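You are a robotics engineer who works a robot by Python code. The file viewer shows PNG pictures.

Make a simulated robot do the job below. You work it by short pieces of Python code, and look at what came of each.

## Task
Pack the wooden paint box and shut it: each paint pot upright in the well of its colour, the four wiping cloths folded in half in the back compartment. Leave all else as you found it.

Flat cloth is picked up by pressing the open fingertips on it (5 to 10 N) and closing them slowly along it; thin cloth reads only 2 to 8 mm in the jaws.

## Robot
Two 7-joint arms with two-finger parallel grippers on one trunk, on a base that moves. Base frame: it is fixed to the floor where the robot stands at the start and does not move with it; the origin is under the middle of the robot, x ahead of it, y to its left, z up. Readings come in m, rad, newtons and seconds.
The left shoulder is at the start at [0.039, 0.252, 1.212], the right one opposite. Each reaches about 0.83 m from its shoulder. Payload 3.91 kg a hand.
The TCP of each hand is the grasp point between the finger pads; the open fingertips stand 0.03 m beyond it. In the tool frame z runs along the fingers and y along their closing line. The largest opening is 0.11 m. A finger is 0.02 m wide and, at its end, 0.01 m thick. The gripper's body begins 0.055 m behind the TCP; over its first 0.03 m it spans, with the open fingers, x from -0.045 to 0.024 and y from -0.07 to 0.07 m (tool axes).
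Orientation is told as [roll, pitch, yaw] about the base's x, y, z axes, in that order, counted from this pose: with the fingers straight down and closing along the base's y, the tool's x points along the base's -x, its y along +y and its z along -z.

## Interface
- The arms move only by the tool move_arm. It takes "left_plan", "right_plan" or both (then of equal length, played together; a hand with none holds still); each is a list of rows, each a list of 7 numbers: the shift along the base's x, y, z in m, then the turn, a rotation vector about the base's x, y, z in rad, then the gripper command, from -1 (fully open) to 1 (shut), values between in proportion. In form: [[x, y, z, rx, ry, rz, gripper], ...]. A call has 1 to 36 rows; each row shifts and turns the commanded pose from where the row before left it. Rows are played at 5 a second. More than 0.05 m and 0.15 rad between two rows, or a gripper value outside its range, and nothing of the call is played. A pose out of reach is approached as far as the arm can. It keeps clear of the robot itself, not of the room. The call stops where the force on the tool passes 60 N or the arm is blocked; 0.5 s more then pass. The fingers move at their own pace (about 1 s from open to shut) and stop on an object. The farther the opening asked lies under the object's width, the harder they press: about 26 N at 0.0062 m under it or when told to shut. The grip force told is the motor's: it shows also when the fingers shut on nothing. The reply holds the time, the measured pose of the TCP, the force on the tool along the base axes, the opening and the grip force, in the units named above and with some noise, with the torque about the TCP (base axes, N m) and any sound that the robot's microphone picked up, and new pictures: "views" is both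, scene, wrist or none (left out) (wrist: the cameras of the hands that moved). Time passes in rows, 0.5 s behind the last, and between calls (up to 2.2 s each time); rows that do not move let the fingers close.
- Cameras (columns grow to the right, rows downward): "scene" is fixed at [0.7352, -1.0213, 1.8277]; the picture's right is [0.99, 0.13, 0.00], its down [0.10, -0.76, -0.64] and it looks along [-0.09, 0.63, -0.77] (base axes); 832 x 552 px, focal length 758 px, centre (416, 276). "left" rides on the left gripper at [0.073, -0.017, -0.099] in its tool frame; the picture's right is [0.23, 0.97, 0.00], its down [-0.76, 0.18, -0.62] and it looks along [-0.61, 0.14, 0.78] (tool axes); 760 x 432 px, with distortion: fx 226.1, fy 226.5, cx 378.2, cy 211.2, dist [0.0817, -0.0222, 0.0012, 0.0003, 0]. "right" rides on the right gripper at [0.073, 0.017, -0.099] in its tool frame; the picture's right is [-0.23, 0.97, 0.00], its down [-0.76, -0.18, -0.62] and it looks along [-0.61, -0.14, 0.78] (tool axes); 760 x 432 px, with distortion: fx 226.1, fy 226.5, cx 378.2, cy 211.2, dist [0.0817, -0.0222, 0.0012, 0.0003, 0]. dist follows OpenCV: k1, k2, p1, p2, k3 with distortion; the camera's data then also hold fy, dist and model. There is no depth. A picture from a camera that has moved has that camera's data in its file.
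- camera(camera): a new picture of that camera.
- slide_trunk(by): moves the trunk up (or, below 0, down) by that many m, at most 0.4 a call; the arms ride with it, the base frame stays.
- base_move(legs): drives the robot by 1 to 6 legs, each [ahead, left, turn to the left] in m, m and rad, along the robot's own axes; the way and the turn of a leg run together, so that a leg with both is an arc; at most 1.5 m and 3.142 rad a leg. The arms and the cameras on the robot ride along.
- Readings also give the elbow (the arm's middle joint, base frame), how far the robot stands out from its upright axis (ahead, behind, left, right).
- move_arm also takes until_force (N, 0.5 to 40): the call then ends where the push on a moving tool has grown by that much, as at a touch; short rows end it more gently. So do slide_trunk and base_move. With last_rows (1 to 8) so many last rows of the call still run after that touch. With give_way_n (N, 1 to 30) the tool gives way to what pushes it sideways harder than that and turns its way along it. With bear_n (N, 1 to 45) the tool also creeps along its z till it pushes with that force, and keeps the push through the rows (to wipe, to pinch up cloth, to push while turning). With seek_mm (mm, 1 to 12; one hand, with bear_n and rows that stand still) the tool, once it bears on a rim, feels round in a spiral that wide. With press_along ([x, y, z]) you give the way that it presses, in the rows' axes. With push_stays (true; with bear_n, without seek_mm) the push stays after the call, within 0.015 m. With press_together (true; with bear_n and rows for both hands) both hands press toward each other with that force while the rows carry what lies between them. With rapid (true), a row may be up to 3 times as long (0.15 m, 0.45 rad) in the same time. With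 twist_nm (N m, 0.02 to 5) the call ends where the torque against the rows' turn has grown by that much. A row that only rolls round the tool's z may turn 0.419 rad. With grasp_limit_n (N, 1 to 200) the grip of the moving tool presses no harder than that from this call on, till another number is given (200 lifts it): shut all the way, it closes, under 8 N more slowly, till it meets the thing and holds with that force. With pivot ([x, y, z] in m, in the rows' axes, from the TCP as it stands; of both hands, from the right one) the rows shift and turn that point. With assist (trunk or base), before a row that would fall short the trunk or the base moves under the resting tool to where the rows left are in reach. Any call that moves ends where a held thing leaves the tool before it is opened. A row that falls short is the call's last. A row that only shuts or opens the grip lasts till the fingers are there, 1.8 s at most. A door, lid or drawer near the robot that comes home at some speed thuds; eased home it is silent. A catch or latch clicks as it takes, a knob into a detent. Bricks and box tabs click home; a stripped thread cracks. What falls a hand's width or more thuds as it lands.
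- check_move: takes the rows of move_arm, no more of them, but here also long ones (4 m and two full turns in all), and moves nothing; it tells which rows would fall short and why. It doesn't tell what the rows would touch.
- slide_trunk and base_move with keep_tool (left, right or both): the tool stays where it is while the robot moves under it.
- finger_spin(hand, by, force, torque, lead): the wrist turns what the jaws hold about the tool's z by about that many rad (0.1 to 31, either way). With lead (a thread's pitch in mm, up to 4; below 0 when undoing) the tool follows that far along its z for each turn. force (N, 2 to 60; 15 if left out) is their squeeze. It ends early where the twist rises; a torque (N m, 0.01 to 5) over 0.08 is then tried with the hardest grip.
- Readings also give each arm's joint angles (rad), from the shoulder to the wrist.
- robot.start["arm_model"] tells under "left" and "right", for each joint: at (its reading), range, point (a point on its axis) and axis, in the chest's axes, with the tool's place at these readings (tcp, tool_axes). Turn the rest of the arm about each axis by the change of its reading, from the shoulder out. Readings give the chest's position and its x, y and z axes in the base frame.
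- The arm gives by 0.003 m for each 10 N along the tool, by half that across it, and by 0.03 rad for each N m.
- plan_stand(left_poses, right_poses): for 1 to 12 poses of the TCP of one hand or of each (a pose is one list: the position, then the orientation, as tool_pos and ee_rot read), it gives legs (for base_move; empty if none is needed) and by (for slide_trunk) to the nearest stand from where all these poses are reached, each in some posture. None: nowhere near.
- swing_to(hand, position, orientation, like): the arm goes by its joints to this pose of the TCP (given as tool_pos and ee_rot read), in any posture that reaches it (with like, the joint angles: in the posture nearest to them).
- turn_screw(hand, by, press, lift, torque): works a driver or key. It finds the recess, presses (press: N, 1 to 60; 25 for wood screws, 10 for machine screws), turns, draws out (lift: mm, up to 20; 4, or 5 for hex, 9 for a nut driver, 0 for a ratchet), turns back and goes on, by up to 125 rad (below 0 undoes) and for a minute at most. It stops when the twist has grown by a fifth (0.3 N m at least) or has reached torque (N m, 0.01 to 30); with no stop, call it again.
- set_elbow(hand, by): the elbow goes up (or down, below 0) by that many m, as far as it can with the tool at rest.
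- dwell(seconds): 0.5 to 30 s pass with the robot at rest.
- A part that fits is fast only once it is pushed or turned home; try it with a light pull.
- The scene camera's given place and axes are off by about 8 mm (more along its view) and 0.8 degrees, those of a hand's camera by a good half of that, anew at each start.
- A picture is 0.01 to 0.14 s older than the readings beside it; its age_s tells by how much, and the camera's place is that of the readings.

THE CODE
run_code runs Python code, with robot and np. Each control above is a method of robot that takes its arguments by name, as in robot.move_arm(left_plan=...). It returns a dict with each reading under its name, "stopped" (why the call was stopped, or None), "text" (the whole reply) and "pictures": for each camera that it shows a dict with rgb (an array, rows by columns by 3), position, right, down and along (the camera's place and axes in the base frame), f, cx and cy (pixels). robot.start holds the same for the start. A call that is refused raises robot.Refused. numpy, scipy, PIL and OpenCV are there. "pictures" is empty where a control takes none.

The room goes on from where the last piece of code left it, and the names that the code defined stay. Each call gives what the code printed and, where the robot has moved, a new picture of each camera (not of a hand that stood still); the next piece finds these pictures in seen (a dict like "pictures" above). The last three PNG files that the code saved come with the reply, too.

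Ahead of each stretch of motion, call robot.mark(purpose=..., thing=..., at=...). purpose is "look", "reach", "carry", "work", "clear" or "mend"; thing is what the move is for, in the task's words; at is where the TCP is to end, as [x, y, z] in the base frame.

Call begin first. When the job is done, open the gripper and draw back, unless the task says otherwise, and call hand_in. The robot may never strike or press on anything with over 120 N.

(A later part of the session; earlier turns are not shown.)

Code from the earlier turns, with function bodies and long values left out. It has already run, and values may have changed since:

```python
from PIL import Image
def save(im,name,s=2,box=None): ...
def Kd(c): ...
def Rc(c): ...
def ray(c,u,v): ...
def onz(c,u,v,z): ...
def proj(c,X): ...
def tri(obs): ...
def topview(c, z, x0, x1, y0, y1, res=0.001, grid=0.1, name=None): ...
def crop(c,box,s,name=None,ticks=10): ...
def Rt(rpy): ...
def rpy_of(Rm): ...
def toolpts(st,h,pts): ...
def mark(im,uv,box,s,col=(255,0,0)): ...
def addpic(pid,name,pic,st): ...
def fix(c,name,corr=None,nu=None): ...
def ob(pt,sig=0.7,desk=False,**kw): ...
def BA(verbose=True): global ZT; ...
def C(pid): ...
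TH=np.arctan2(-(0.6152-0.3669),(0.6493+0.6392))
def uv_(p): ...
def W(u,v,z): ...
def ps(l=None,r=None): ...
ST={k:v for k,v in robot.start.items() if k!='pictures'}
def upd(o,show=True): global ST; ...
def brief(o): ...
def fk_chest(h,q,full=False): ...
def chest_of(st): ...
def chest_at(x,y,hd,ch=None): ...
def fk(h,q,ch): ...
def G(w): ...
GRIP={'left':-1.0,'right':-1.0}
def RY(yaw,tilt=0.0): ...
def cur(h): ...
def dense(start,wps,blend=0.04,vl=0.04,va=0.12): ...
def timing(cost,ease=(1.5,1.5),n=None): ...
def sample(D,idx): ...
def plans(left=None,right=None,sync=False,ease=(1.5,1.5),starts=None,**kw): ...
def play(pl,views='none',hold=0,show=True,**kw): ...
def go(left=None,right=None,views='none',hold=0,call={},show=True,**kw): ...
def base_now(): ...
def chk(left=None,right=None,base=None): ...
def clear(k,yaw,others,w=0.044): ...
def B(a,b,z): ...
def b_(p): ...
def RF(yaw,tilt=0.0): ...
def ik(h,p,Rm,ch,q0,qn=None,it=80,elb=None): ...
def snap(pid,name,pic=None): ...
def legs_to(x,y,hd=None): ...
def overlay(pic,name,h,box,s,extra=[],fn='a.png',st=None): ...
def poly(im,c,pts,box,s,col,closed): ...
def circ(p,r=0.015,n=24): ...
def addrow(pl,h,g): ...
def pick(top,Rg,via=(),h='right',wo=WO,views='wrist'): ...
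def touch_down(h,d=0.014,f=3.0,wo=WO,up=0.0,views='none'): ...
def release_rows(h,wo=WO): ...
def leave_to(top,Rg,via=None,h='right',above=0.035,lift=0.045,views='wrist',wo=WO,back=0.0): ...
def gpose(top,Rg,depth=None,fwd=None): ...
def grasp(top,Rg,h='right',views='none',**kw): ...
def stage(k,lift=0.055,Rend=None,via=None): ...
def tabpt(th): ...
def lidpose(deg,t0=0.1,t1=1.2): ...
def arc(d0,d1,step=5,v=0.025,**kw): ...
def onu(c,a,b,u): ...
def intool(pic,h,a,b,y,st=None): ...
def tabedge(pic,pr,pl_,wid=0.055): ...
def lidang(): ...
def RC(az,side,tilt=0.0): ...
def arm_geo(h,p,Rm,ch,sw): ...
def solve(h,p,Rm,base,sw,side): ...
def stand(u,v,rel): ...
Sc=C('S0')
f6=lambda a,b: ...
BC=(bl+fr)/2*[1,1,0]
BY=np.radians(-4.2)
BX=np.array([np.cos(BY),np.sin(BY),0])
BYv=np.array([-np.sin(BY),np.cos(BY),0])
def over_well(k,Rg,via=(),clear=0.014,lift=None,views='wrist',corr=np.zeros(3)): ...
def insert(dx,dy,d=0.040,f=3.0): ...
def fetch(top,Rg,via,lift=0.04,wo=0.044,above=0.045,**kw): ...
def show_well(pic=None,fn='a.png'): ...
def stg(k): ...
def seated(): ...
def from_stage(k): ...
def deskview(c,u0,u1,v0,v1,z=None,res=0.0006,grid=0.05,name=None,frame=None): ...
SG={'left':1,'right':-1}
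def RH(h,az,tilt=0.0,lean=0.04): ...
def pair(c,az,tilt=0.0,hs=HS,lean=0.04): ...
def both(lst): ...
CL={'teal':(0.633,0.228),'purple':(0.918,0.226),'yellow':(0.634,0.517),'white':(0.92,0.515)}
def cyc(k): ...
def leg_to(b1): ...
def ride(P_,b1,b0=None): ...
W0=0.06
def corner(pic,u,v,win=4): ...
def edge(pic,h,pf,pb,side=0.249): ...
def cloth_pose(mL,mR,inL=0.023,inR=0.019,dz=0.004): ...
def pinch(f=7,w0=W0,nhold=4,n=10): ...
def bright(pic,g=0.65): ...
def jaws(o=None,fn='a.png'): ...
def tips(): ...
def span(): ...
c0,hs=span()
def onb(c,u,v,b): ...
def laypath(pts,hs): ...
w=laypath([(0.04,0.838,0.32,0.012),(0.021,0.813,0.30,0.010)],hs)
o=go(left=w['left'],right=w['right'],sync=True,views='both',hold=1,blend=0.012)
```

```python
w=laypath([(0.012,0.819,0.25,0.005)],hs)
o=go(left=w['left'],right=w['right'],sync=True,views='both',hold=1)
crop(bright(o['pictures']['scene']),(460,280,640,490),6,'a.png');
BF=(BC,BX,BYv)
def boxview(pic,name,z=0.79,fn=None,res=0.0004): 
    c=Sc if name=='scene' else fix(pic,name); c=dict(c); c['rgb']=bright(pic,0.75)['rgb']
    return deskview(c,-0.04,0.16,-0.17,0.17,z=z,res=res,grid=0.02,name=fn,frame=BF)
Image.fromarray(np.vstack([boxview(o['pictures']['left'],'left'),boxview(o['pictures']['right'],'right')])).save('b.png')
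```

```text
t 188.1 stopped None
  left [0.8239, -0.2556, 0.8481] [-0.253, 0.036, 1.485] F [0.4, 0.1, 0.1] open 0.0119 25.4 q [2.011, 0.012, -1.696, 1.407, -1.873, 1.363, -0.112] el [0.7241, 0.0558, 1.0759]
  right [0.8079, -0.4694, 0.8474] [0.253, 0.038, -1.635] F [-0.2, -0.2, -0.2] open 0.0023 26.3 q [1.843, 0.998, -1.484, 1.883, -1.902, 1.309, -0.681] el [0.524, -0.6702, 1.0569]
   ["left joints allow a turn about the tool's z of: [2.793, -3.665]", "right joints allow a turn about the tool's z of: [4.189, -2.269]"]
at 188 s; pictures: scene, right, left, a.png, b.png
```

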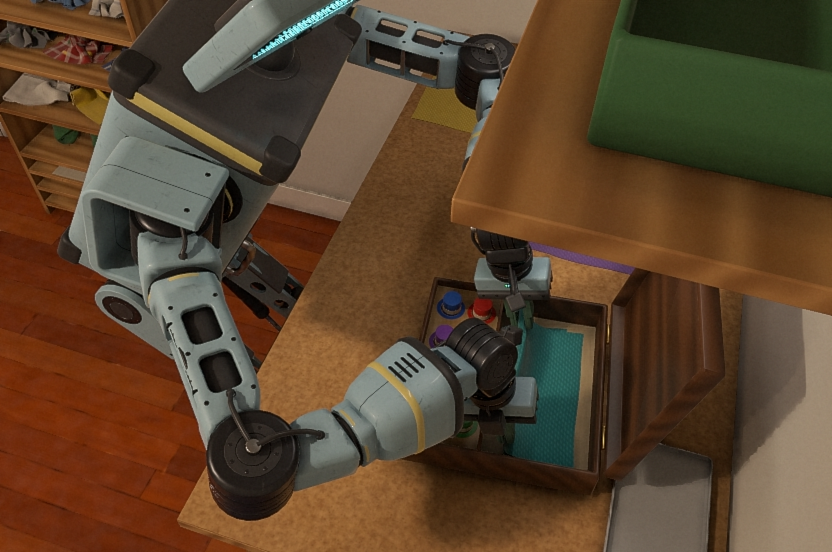

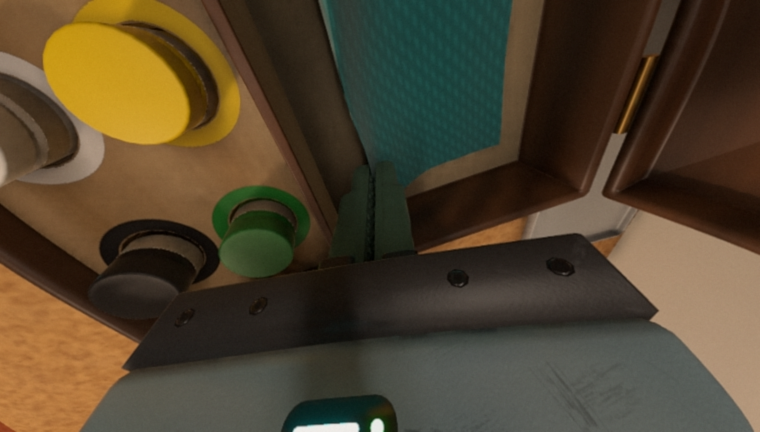

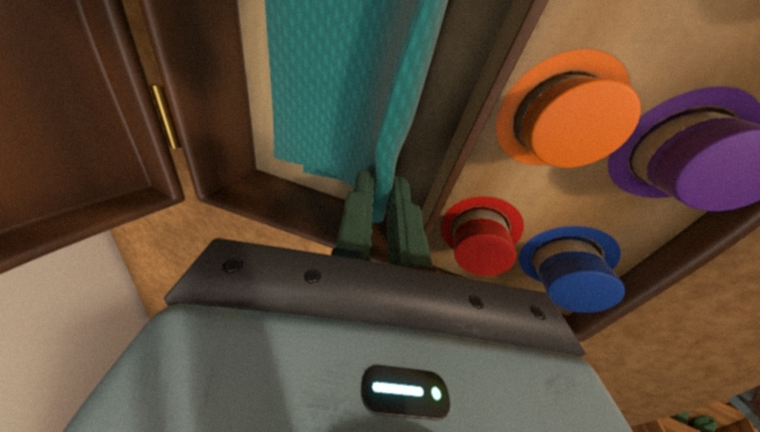

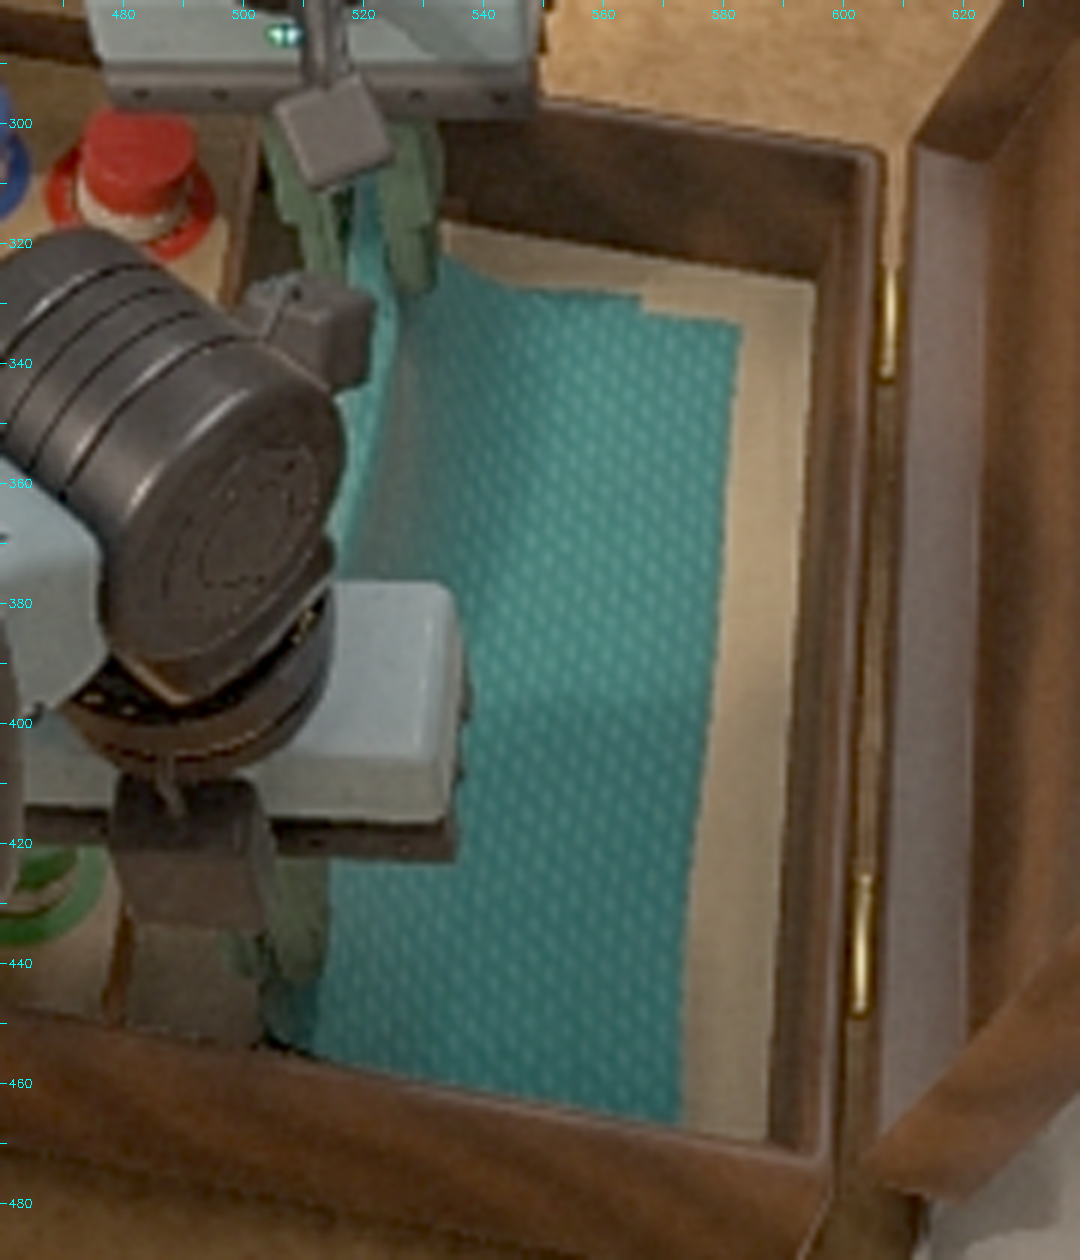

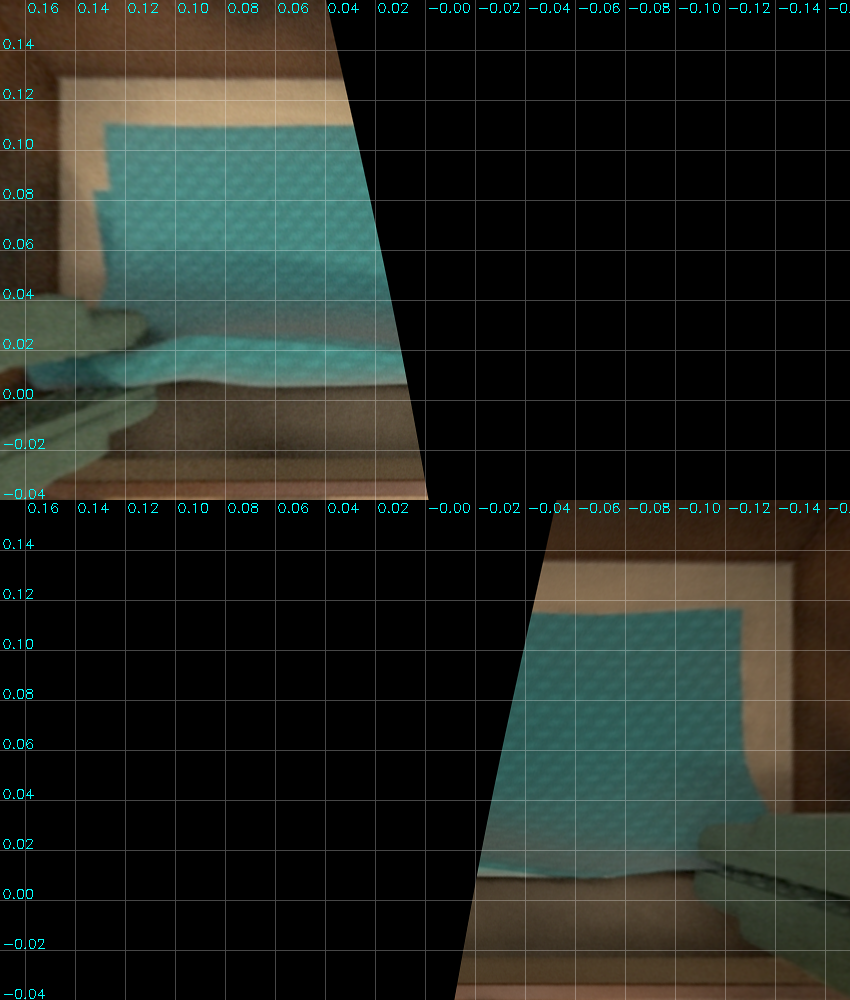

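```python
robot.mark(purpose='mend',thing='teal wiping cloth',at=pair(B(0.025,0,0.81),BY,0.3)['right'][0].tolist())
w=laypath([(0.06,0.868,0.28,0.018),(0.105,0.905,0.28,0.016),(0.137,0.905,0.28,0.012),(0.137,0.885,0.28,0.008)],hs)
print(chk(left=w['left'],right=w['right']))
o=go(left=w['left'],right=w['right'],sync=True,views='both',hold=1,blend=[0.02,0.012,0.005])
crop(bright(o['pictures']['scene']),(500,280,680,490),6,'a.png');
Image.fromarray(np.hstack([crop(bright(o['pictures']['right']),(250,0,450,230),4,None,20),crop(bright(o['pictures']['left']),(310,0,510,230),4,None,20)])).save('b.png')
```

```text
every row is in reach
t 191.3 stopped None
  left [0.9471, -0.264, 0.9134] [-0.279, 0.04, 1.485] F [0.0, 0.1, 0.4] open 0.0119 25.2 q [2.082, -0.185, -1.599, 0.735, -1.756, 1.354, -0.614] el [0.708, -0.008, 1.1021]
  right [0.9315, -0.4785, 0.914] [0.279, 0.036, -1.634] F [-0.4, 0.0, -0.1] open 0.0023 25.7 q [1.97, 0.717, -1.401, 1.347, -1.803, 1.389, -0.97] el [0.598, -0.6099, 1.078]
   ["left joints allow a turn about the tool's z of: [2.269, -3.665]", "right joints allow a turn about the tool's z of: [4.014, -1.92]"]
at 191 s; pictures: scene, right, left, a.png, b.png
```

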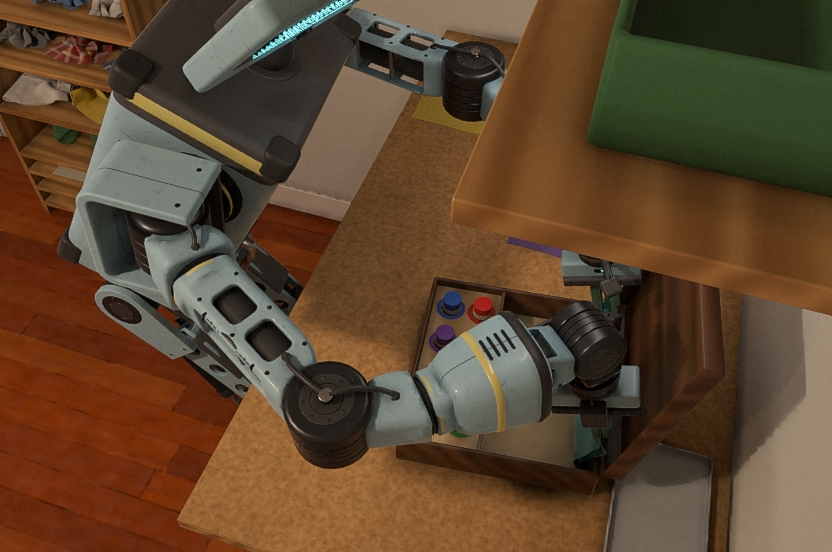

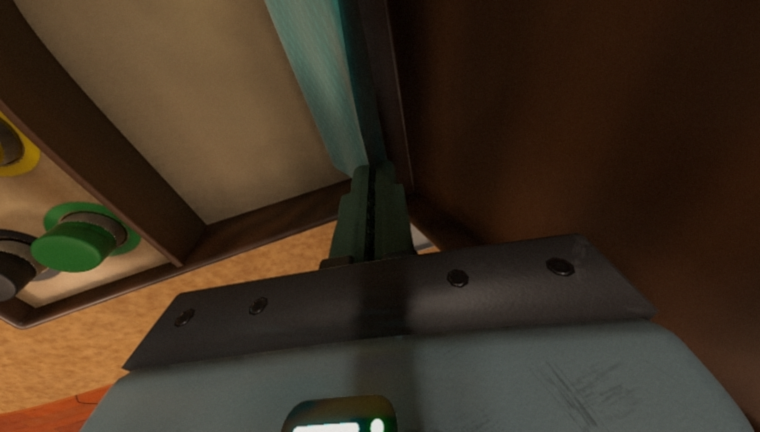

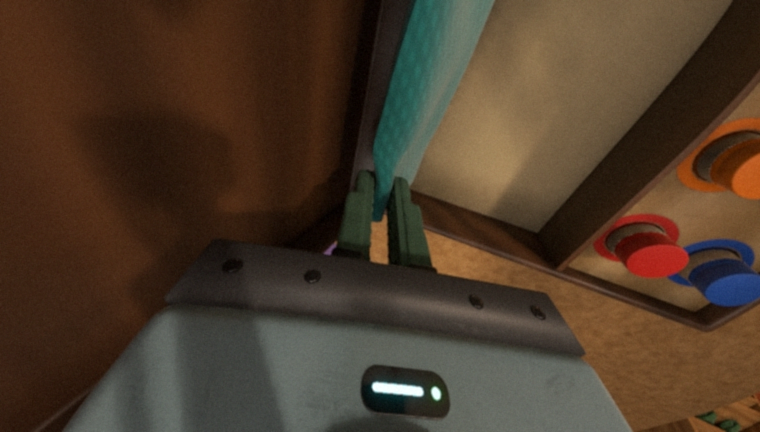

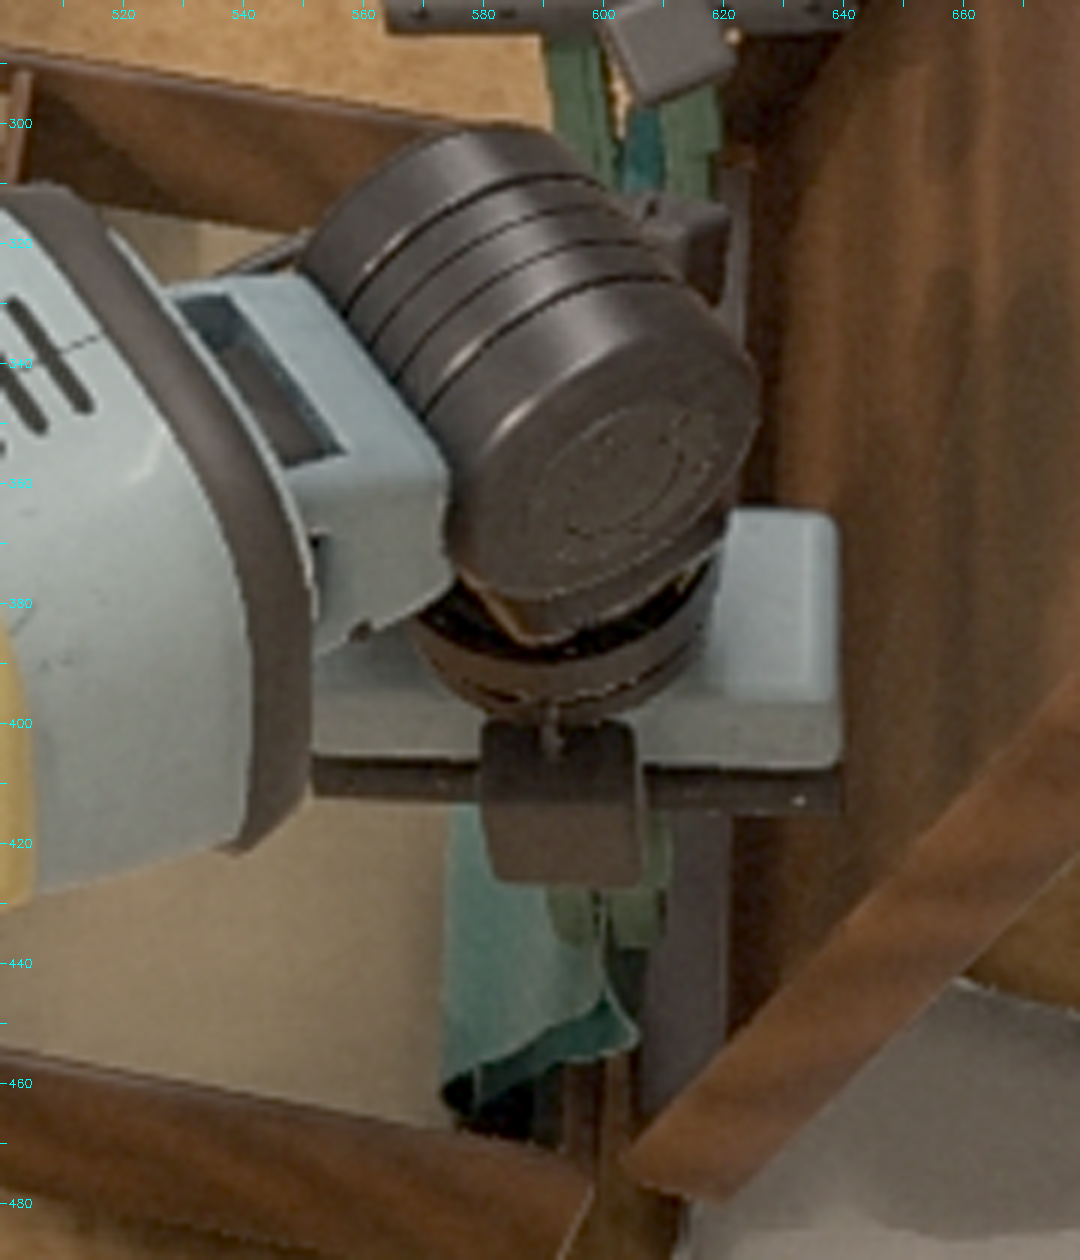

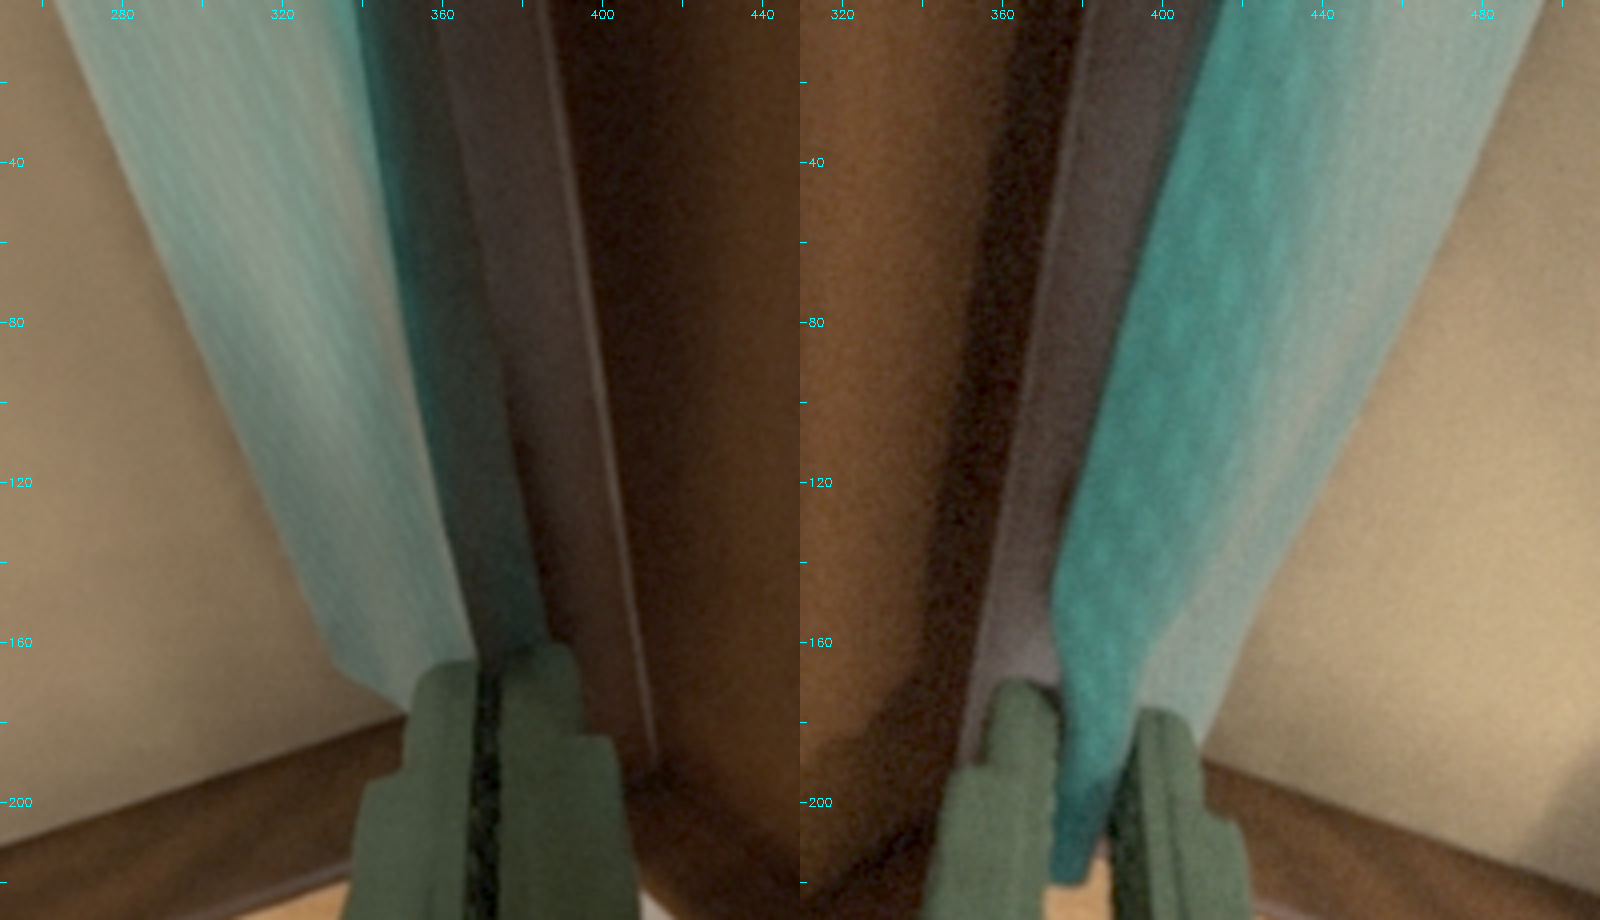

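```python
w=laypath([(0.105,0.879,0.28,0.012),(0.07,0.86,0.28,0.012),(0.042,0.838,0.28,0.012),(0.022,0.813,0.28,0.010)],hs)
o=go(left=w['left'],right=w['right'],sync=True,views='both',hold=1,blend=0.012)
crop(bright(o['pictures']['scene']),(460,280,640,490),6,'a.png');
Image.fromarray(np.vstack([boxview(o['pictures']['left'],'left'),boxview(o['pictures']['right'],'right')])).save('b.png')
```

```text
t 194.7 stopped None
  left [0.8315, -0.2562, 0.8418] [-0.279, 0.038, 1.485] F [0.0, 0.2, 0.3] open 0.0119 25.6 q [1.997, 0.009, -1.707, 1.386, -1.906, 1.34, -0.117] el [0.723, 0.0548, 1.072]
  right [0.8167, -0.4702, 0.8417] [0.279, 0.042, -1.627] F [-0.1, -0.2, -0.1] open 0.0023 26.0 q [1.812, 0.988, -1.464, 1.859, -1.932, 1.281, -0.7] el [0.5253, -0.6679, 1.052]
   ["left joints allow a turn about the tool's z of: [2.793, -3.665]", "right joints allow a turn about the tool's z of: [3.84, -2.269]"]
at 195 s; pictures: scene, right, left, a.png, b.png
```

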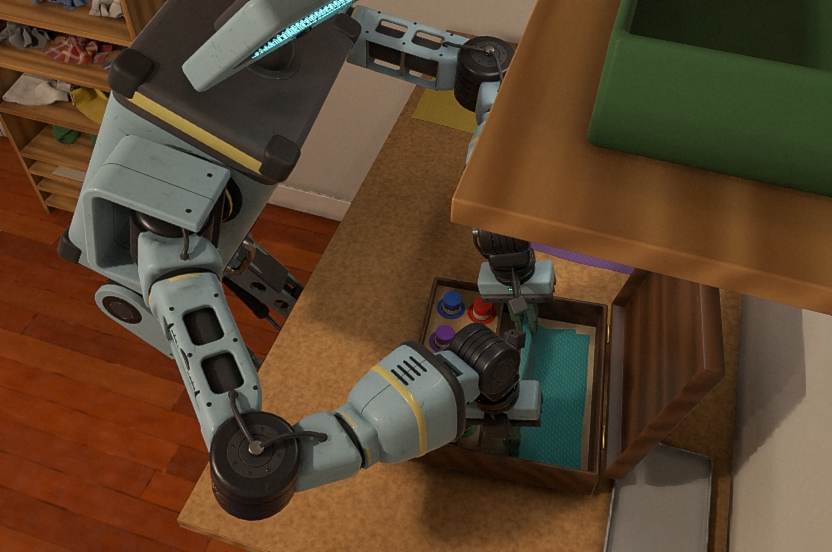

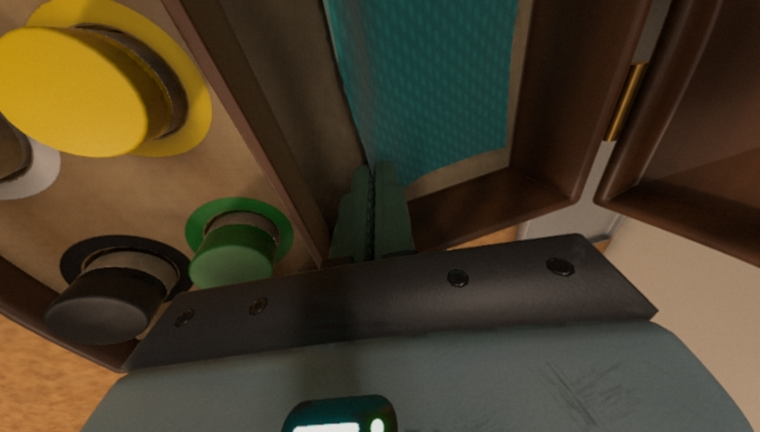

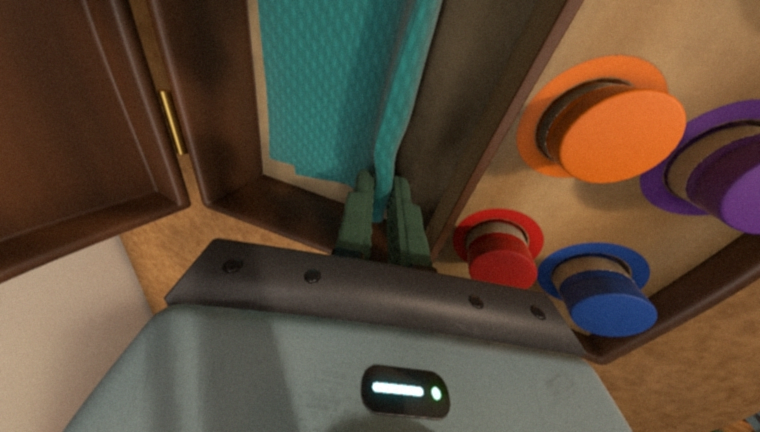

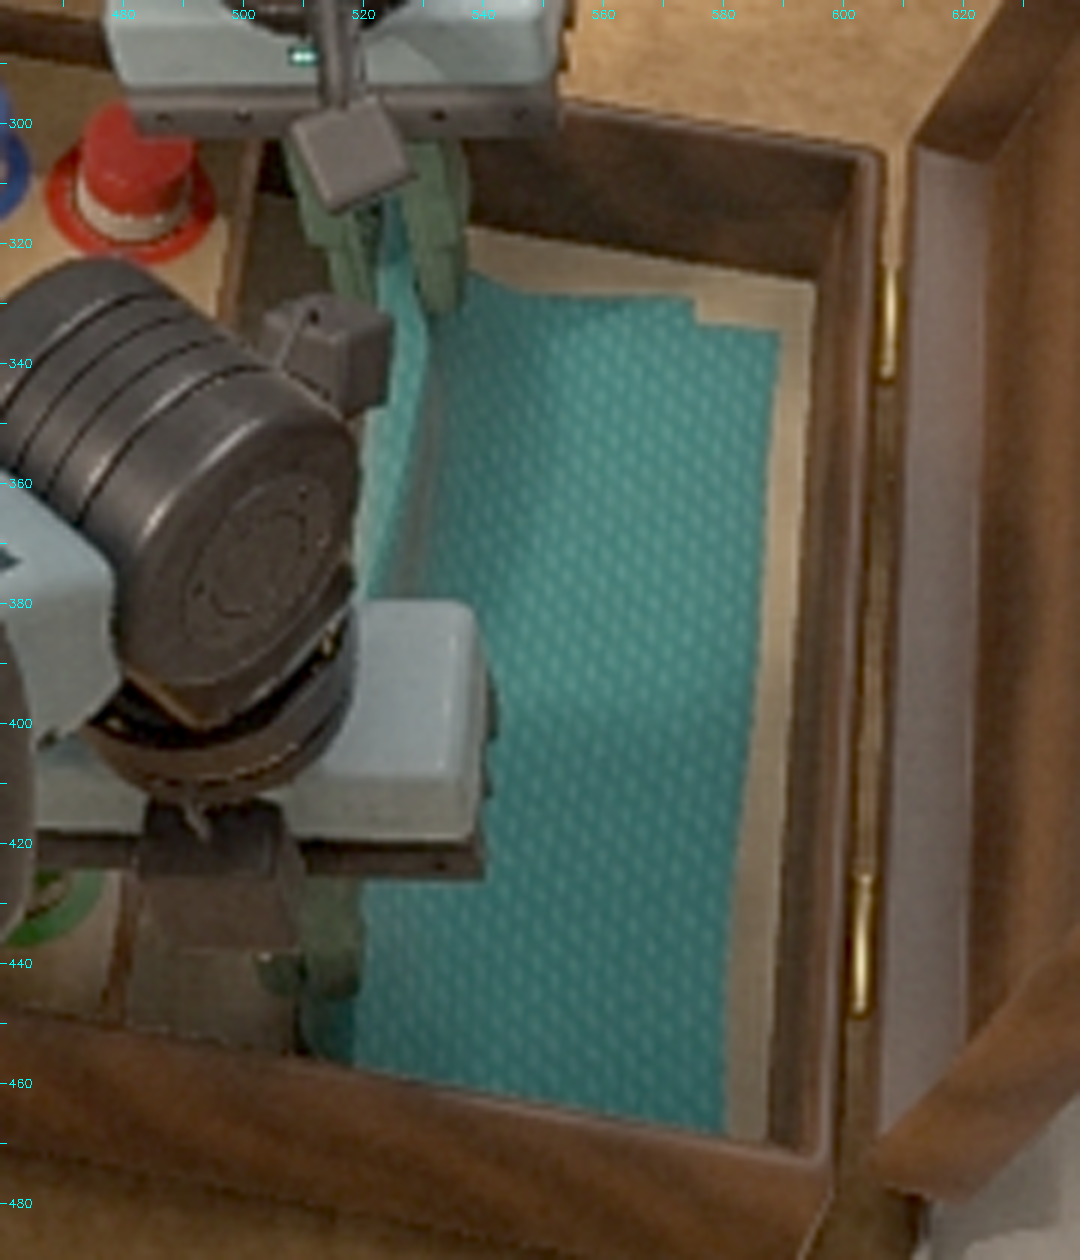

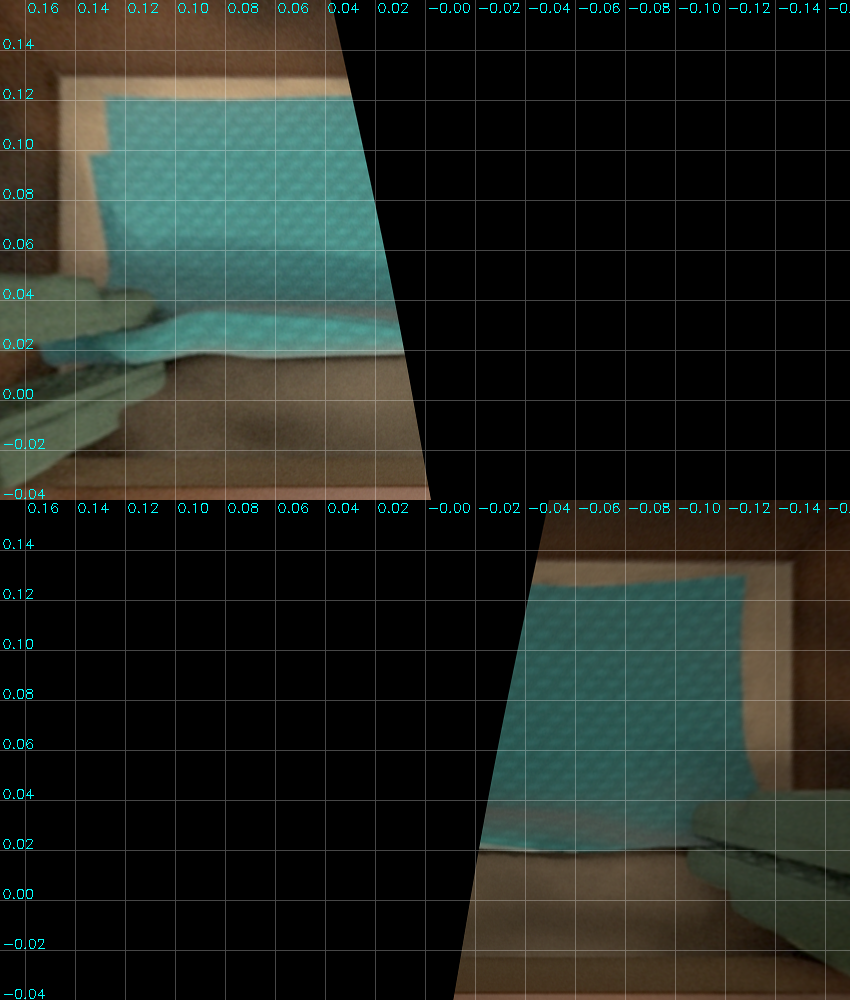

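```python
def let_go(views='both',d=0.05,wl=None,wr=None):
    wo={'left':wl or max(0.018,ST['left_opening']+0.011),'right':wr or max(0.018,ST['right_opening']+0.011)}
    w={h:[(cur(h)[0]-0.022*cur(h)[1][:,2],cur(h)[1],G(wo[h]),0.010),(cur(h)[0]-d*cur(h)[1][:,2]-0.008*BX,cur(h)[1],G(wo[h]),0.016)] for h in SG}
    for h in SG: GRIP[h]=G(wo[h])
    pl=plans(left=w['left'],right=w['right'],sync=True,blend=0.008)
    pl={h:np.vstack([[0]*6+[G(wo[h])],pl[h]]) for h in SG}
    return play(pl,views)
robot.mark(purpose='clear',thing='teal wiping cloth',at=(cur('right')[0]-0.05*cur('right')[1][:,2]).tolist())
o=let_go()
crop(bright(o['pictures']['scene']),(460,280,640,490),6,'a.png');
Image.fromarray(np.vstack([boxview(o['pictures']['left'],'left'),boxview(o['pictures']['right'],'right')])).save('b.png')
```

```text
t 196.8 stopped None
  left [0.8104, -0.2528, 0.8896] [-0.279, 0.04, 1.485] F [0.1, 0.0, 0.2] open 0.0229 0.1 q [2.086, 0.038, -1.67, 1.508, -1.84, 1.41, -0.052] el [0.7261, 0.0638, 1.103]
  right [0.7956, -0.4706, 0.89] [0.277, 0.042, -1.627] F [-0.3, -0.6, -0.3] open 0.0184 0.0 q [1.876, 1.049, -1.414, 1.969, -1.864, 1.379, -0.675] el [0.511, -0.679, 1.0701]
   ["left joints allow a turn about the tool's z of: [2.967, -3.491]", "right joints allow a turn about the tool's z of: [3.665, -2.269]"]
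at 197 s; pictures: scene, right, left, a.png, b.png
```

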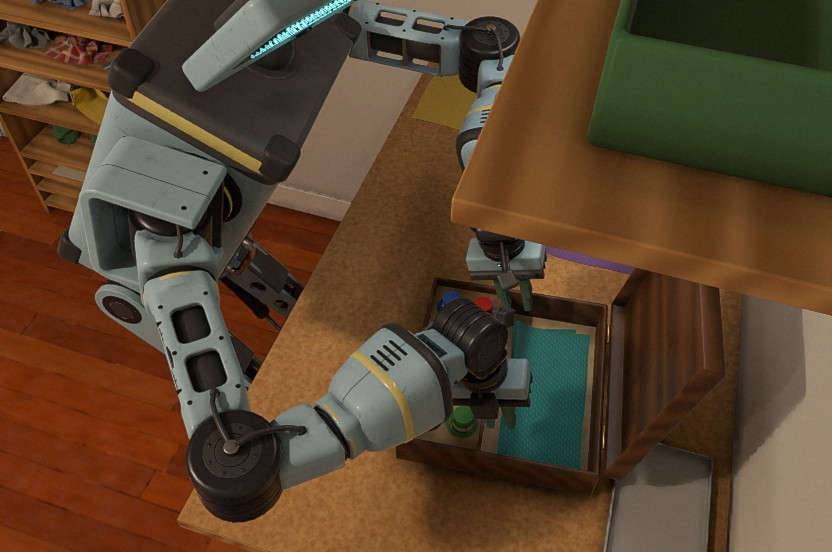

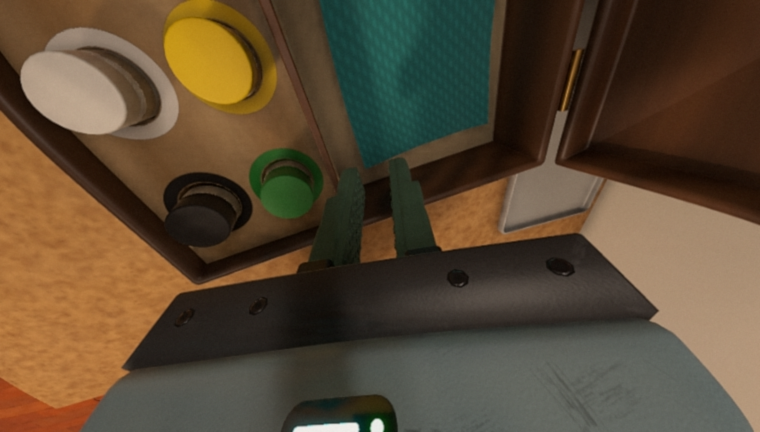

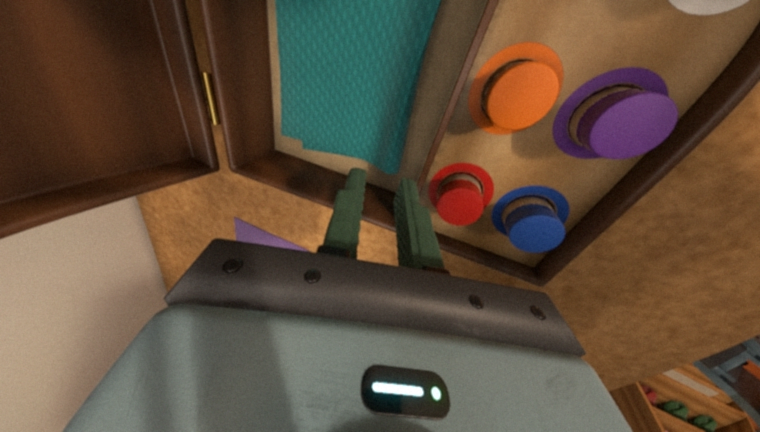

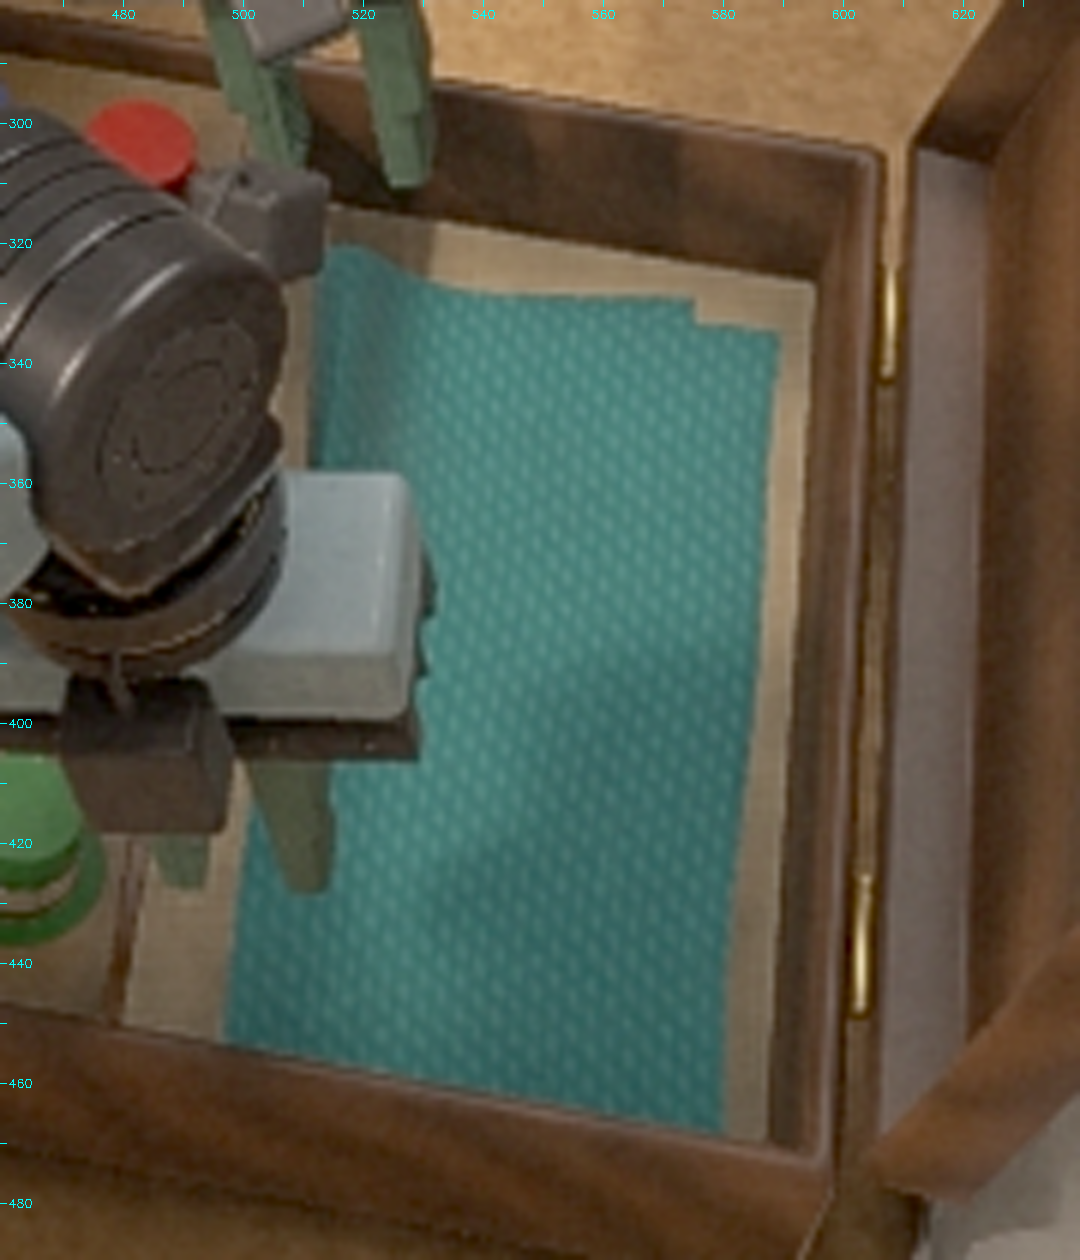

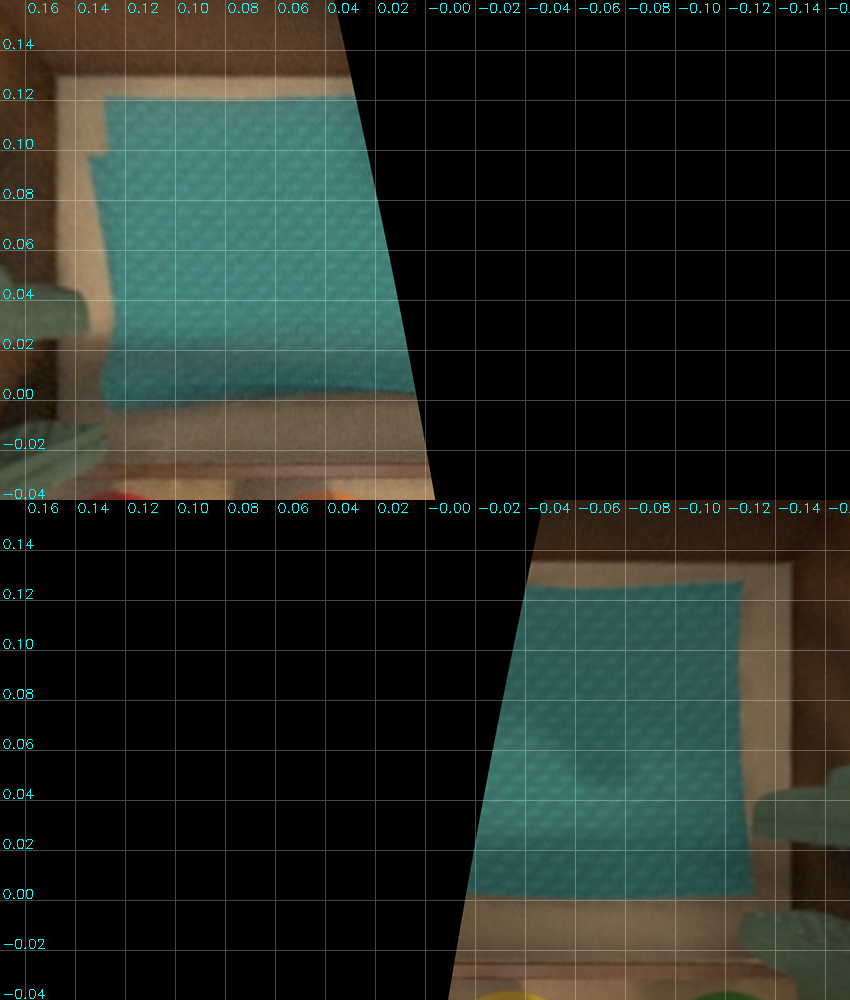

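```python
b1=stand(0.362,0.02,0.0); hov=ride(pair(W(*CL['purple'],0.865),TH),b1)
mid=pair(B(-0.005,0.10,0.895),BY,0.15)
w=both([(mid,G(0.04),0.04),(hov,G(W0),0.04)]); print(chk(left=w['left'],right=w['right']))
robot.mark(purpose='reach',thing='purple wiping cloth',at=pair(W(*CL['purple'],0.78),TH)['right'][0].tolist())
o=go(left=w['left'],right=w['right'],sync=True)
if not o['stopped']:
    o=upd(robot.base_move(legs=[leg_to(b1)])); print(base_now(),b1)
crop(bright(o['pictures']['scene']),(460,280,640,490),6,'a.png');
```

```text
every row is in reach
t 199.8 stopped None
  left [0.8829, 0.1297, 0.8957] [0.002, 0.043, 1.483] F [0.1, 0.0, 0.4] open 0.0599 0.0 q [2.063, 0.909, -1.593, 1.602, -1.552, 1.504, -0.873] el [0.6459, 0.334, 1.098]
  right [0.8622, -0.0822, 0.8947] [0.0, 0.038, -1.661] F [-0.2, -0.5, 0.0] open 0.0594 0.1 q [1.99, -0.159, -1.471, 0.972, -1.696, 1.578, -0.45] el [0.6779, -0.338, 1.076]
   ["left joints allow a turn about the tool's z of: [2.094, -3.84]", "right joints allow a turn about the tool's z of: [3.491, -2.443]"]
t 201.6 stopped None
  left [0.9634, 0.155, 0.8953] [0.0, 0.043, 1.389] F [0.2, 0.2, 0.1] open 0.0599 0.1 q [2.063, 0.909, -1.593, 1.604, -1.553, 1.504, -0.871] el [0.7471, 0.3811, 1.0981]
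  right [0.9227, -0.0541, 0.8944] [0.002, 0.039, -1.756] F [-0.1, 0.0, -0.1] open 0.0594 0.1 q [1.99, -0.157, -1.471, 0.974, -1.698, 1.578, -0.449] el [0.7149, -0.2909, 1.0759]
[ 0.3608 -0.0516 -0.189 ] (np.float64(0.35924460353403587), np.float64(-0.0488601558703345), np.float64(-0.19037110433521717))
at 202 s; pictures: scene, right, left, a.png
```

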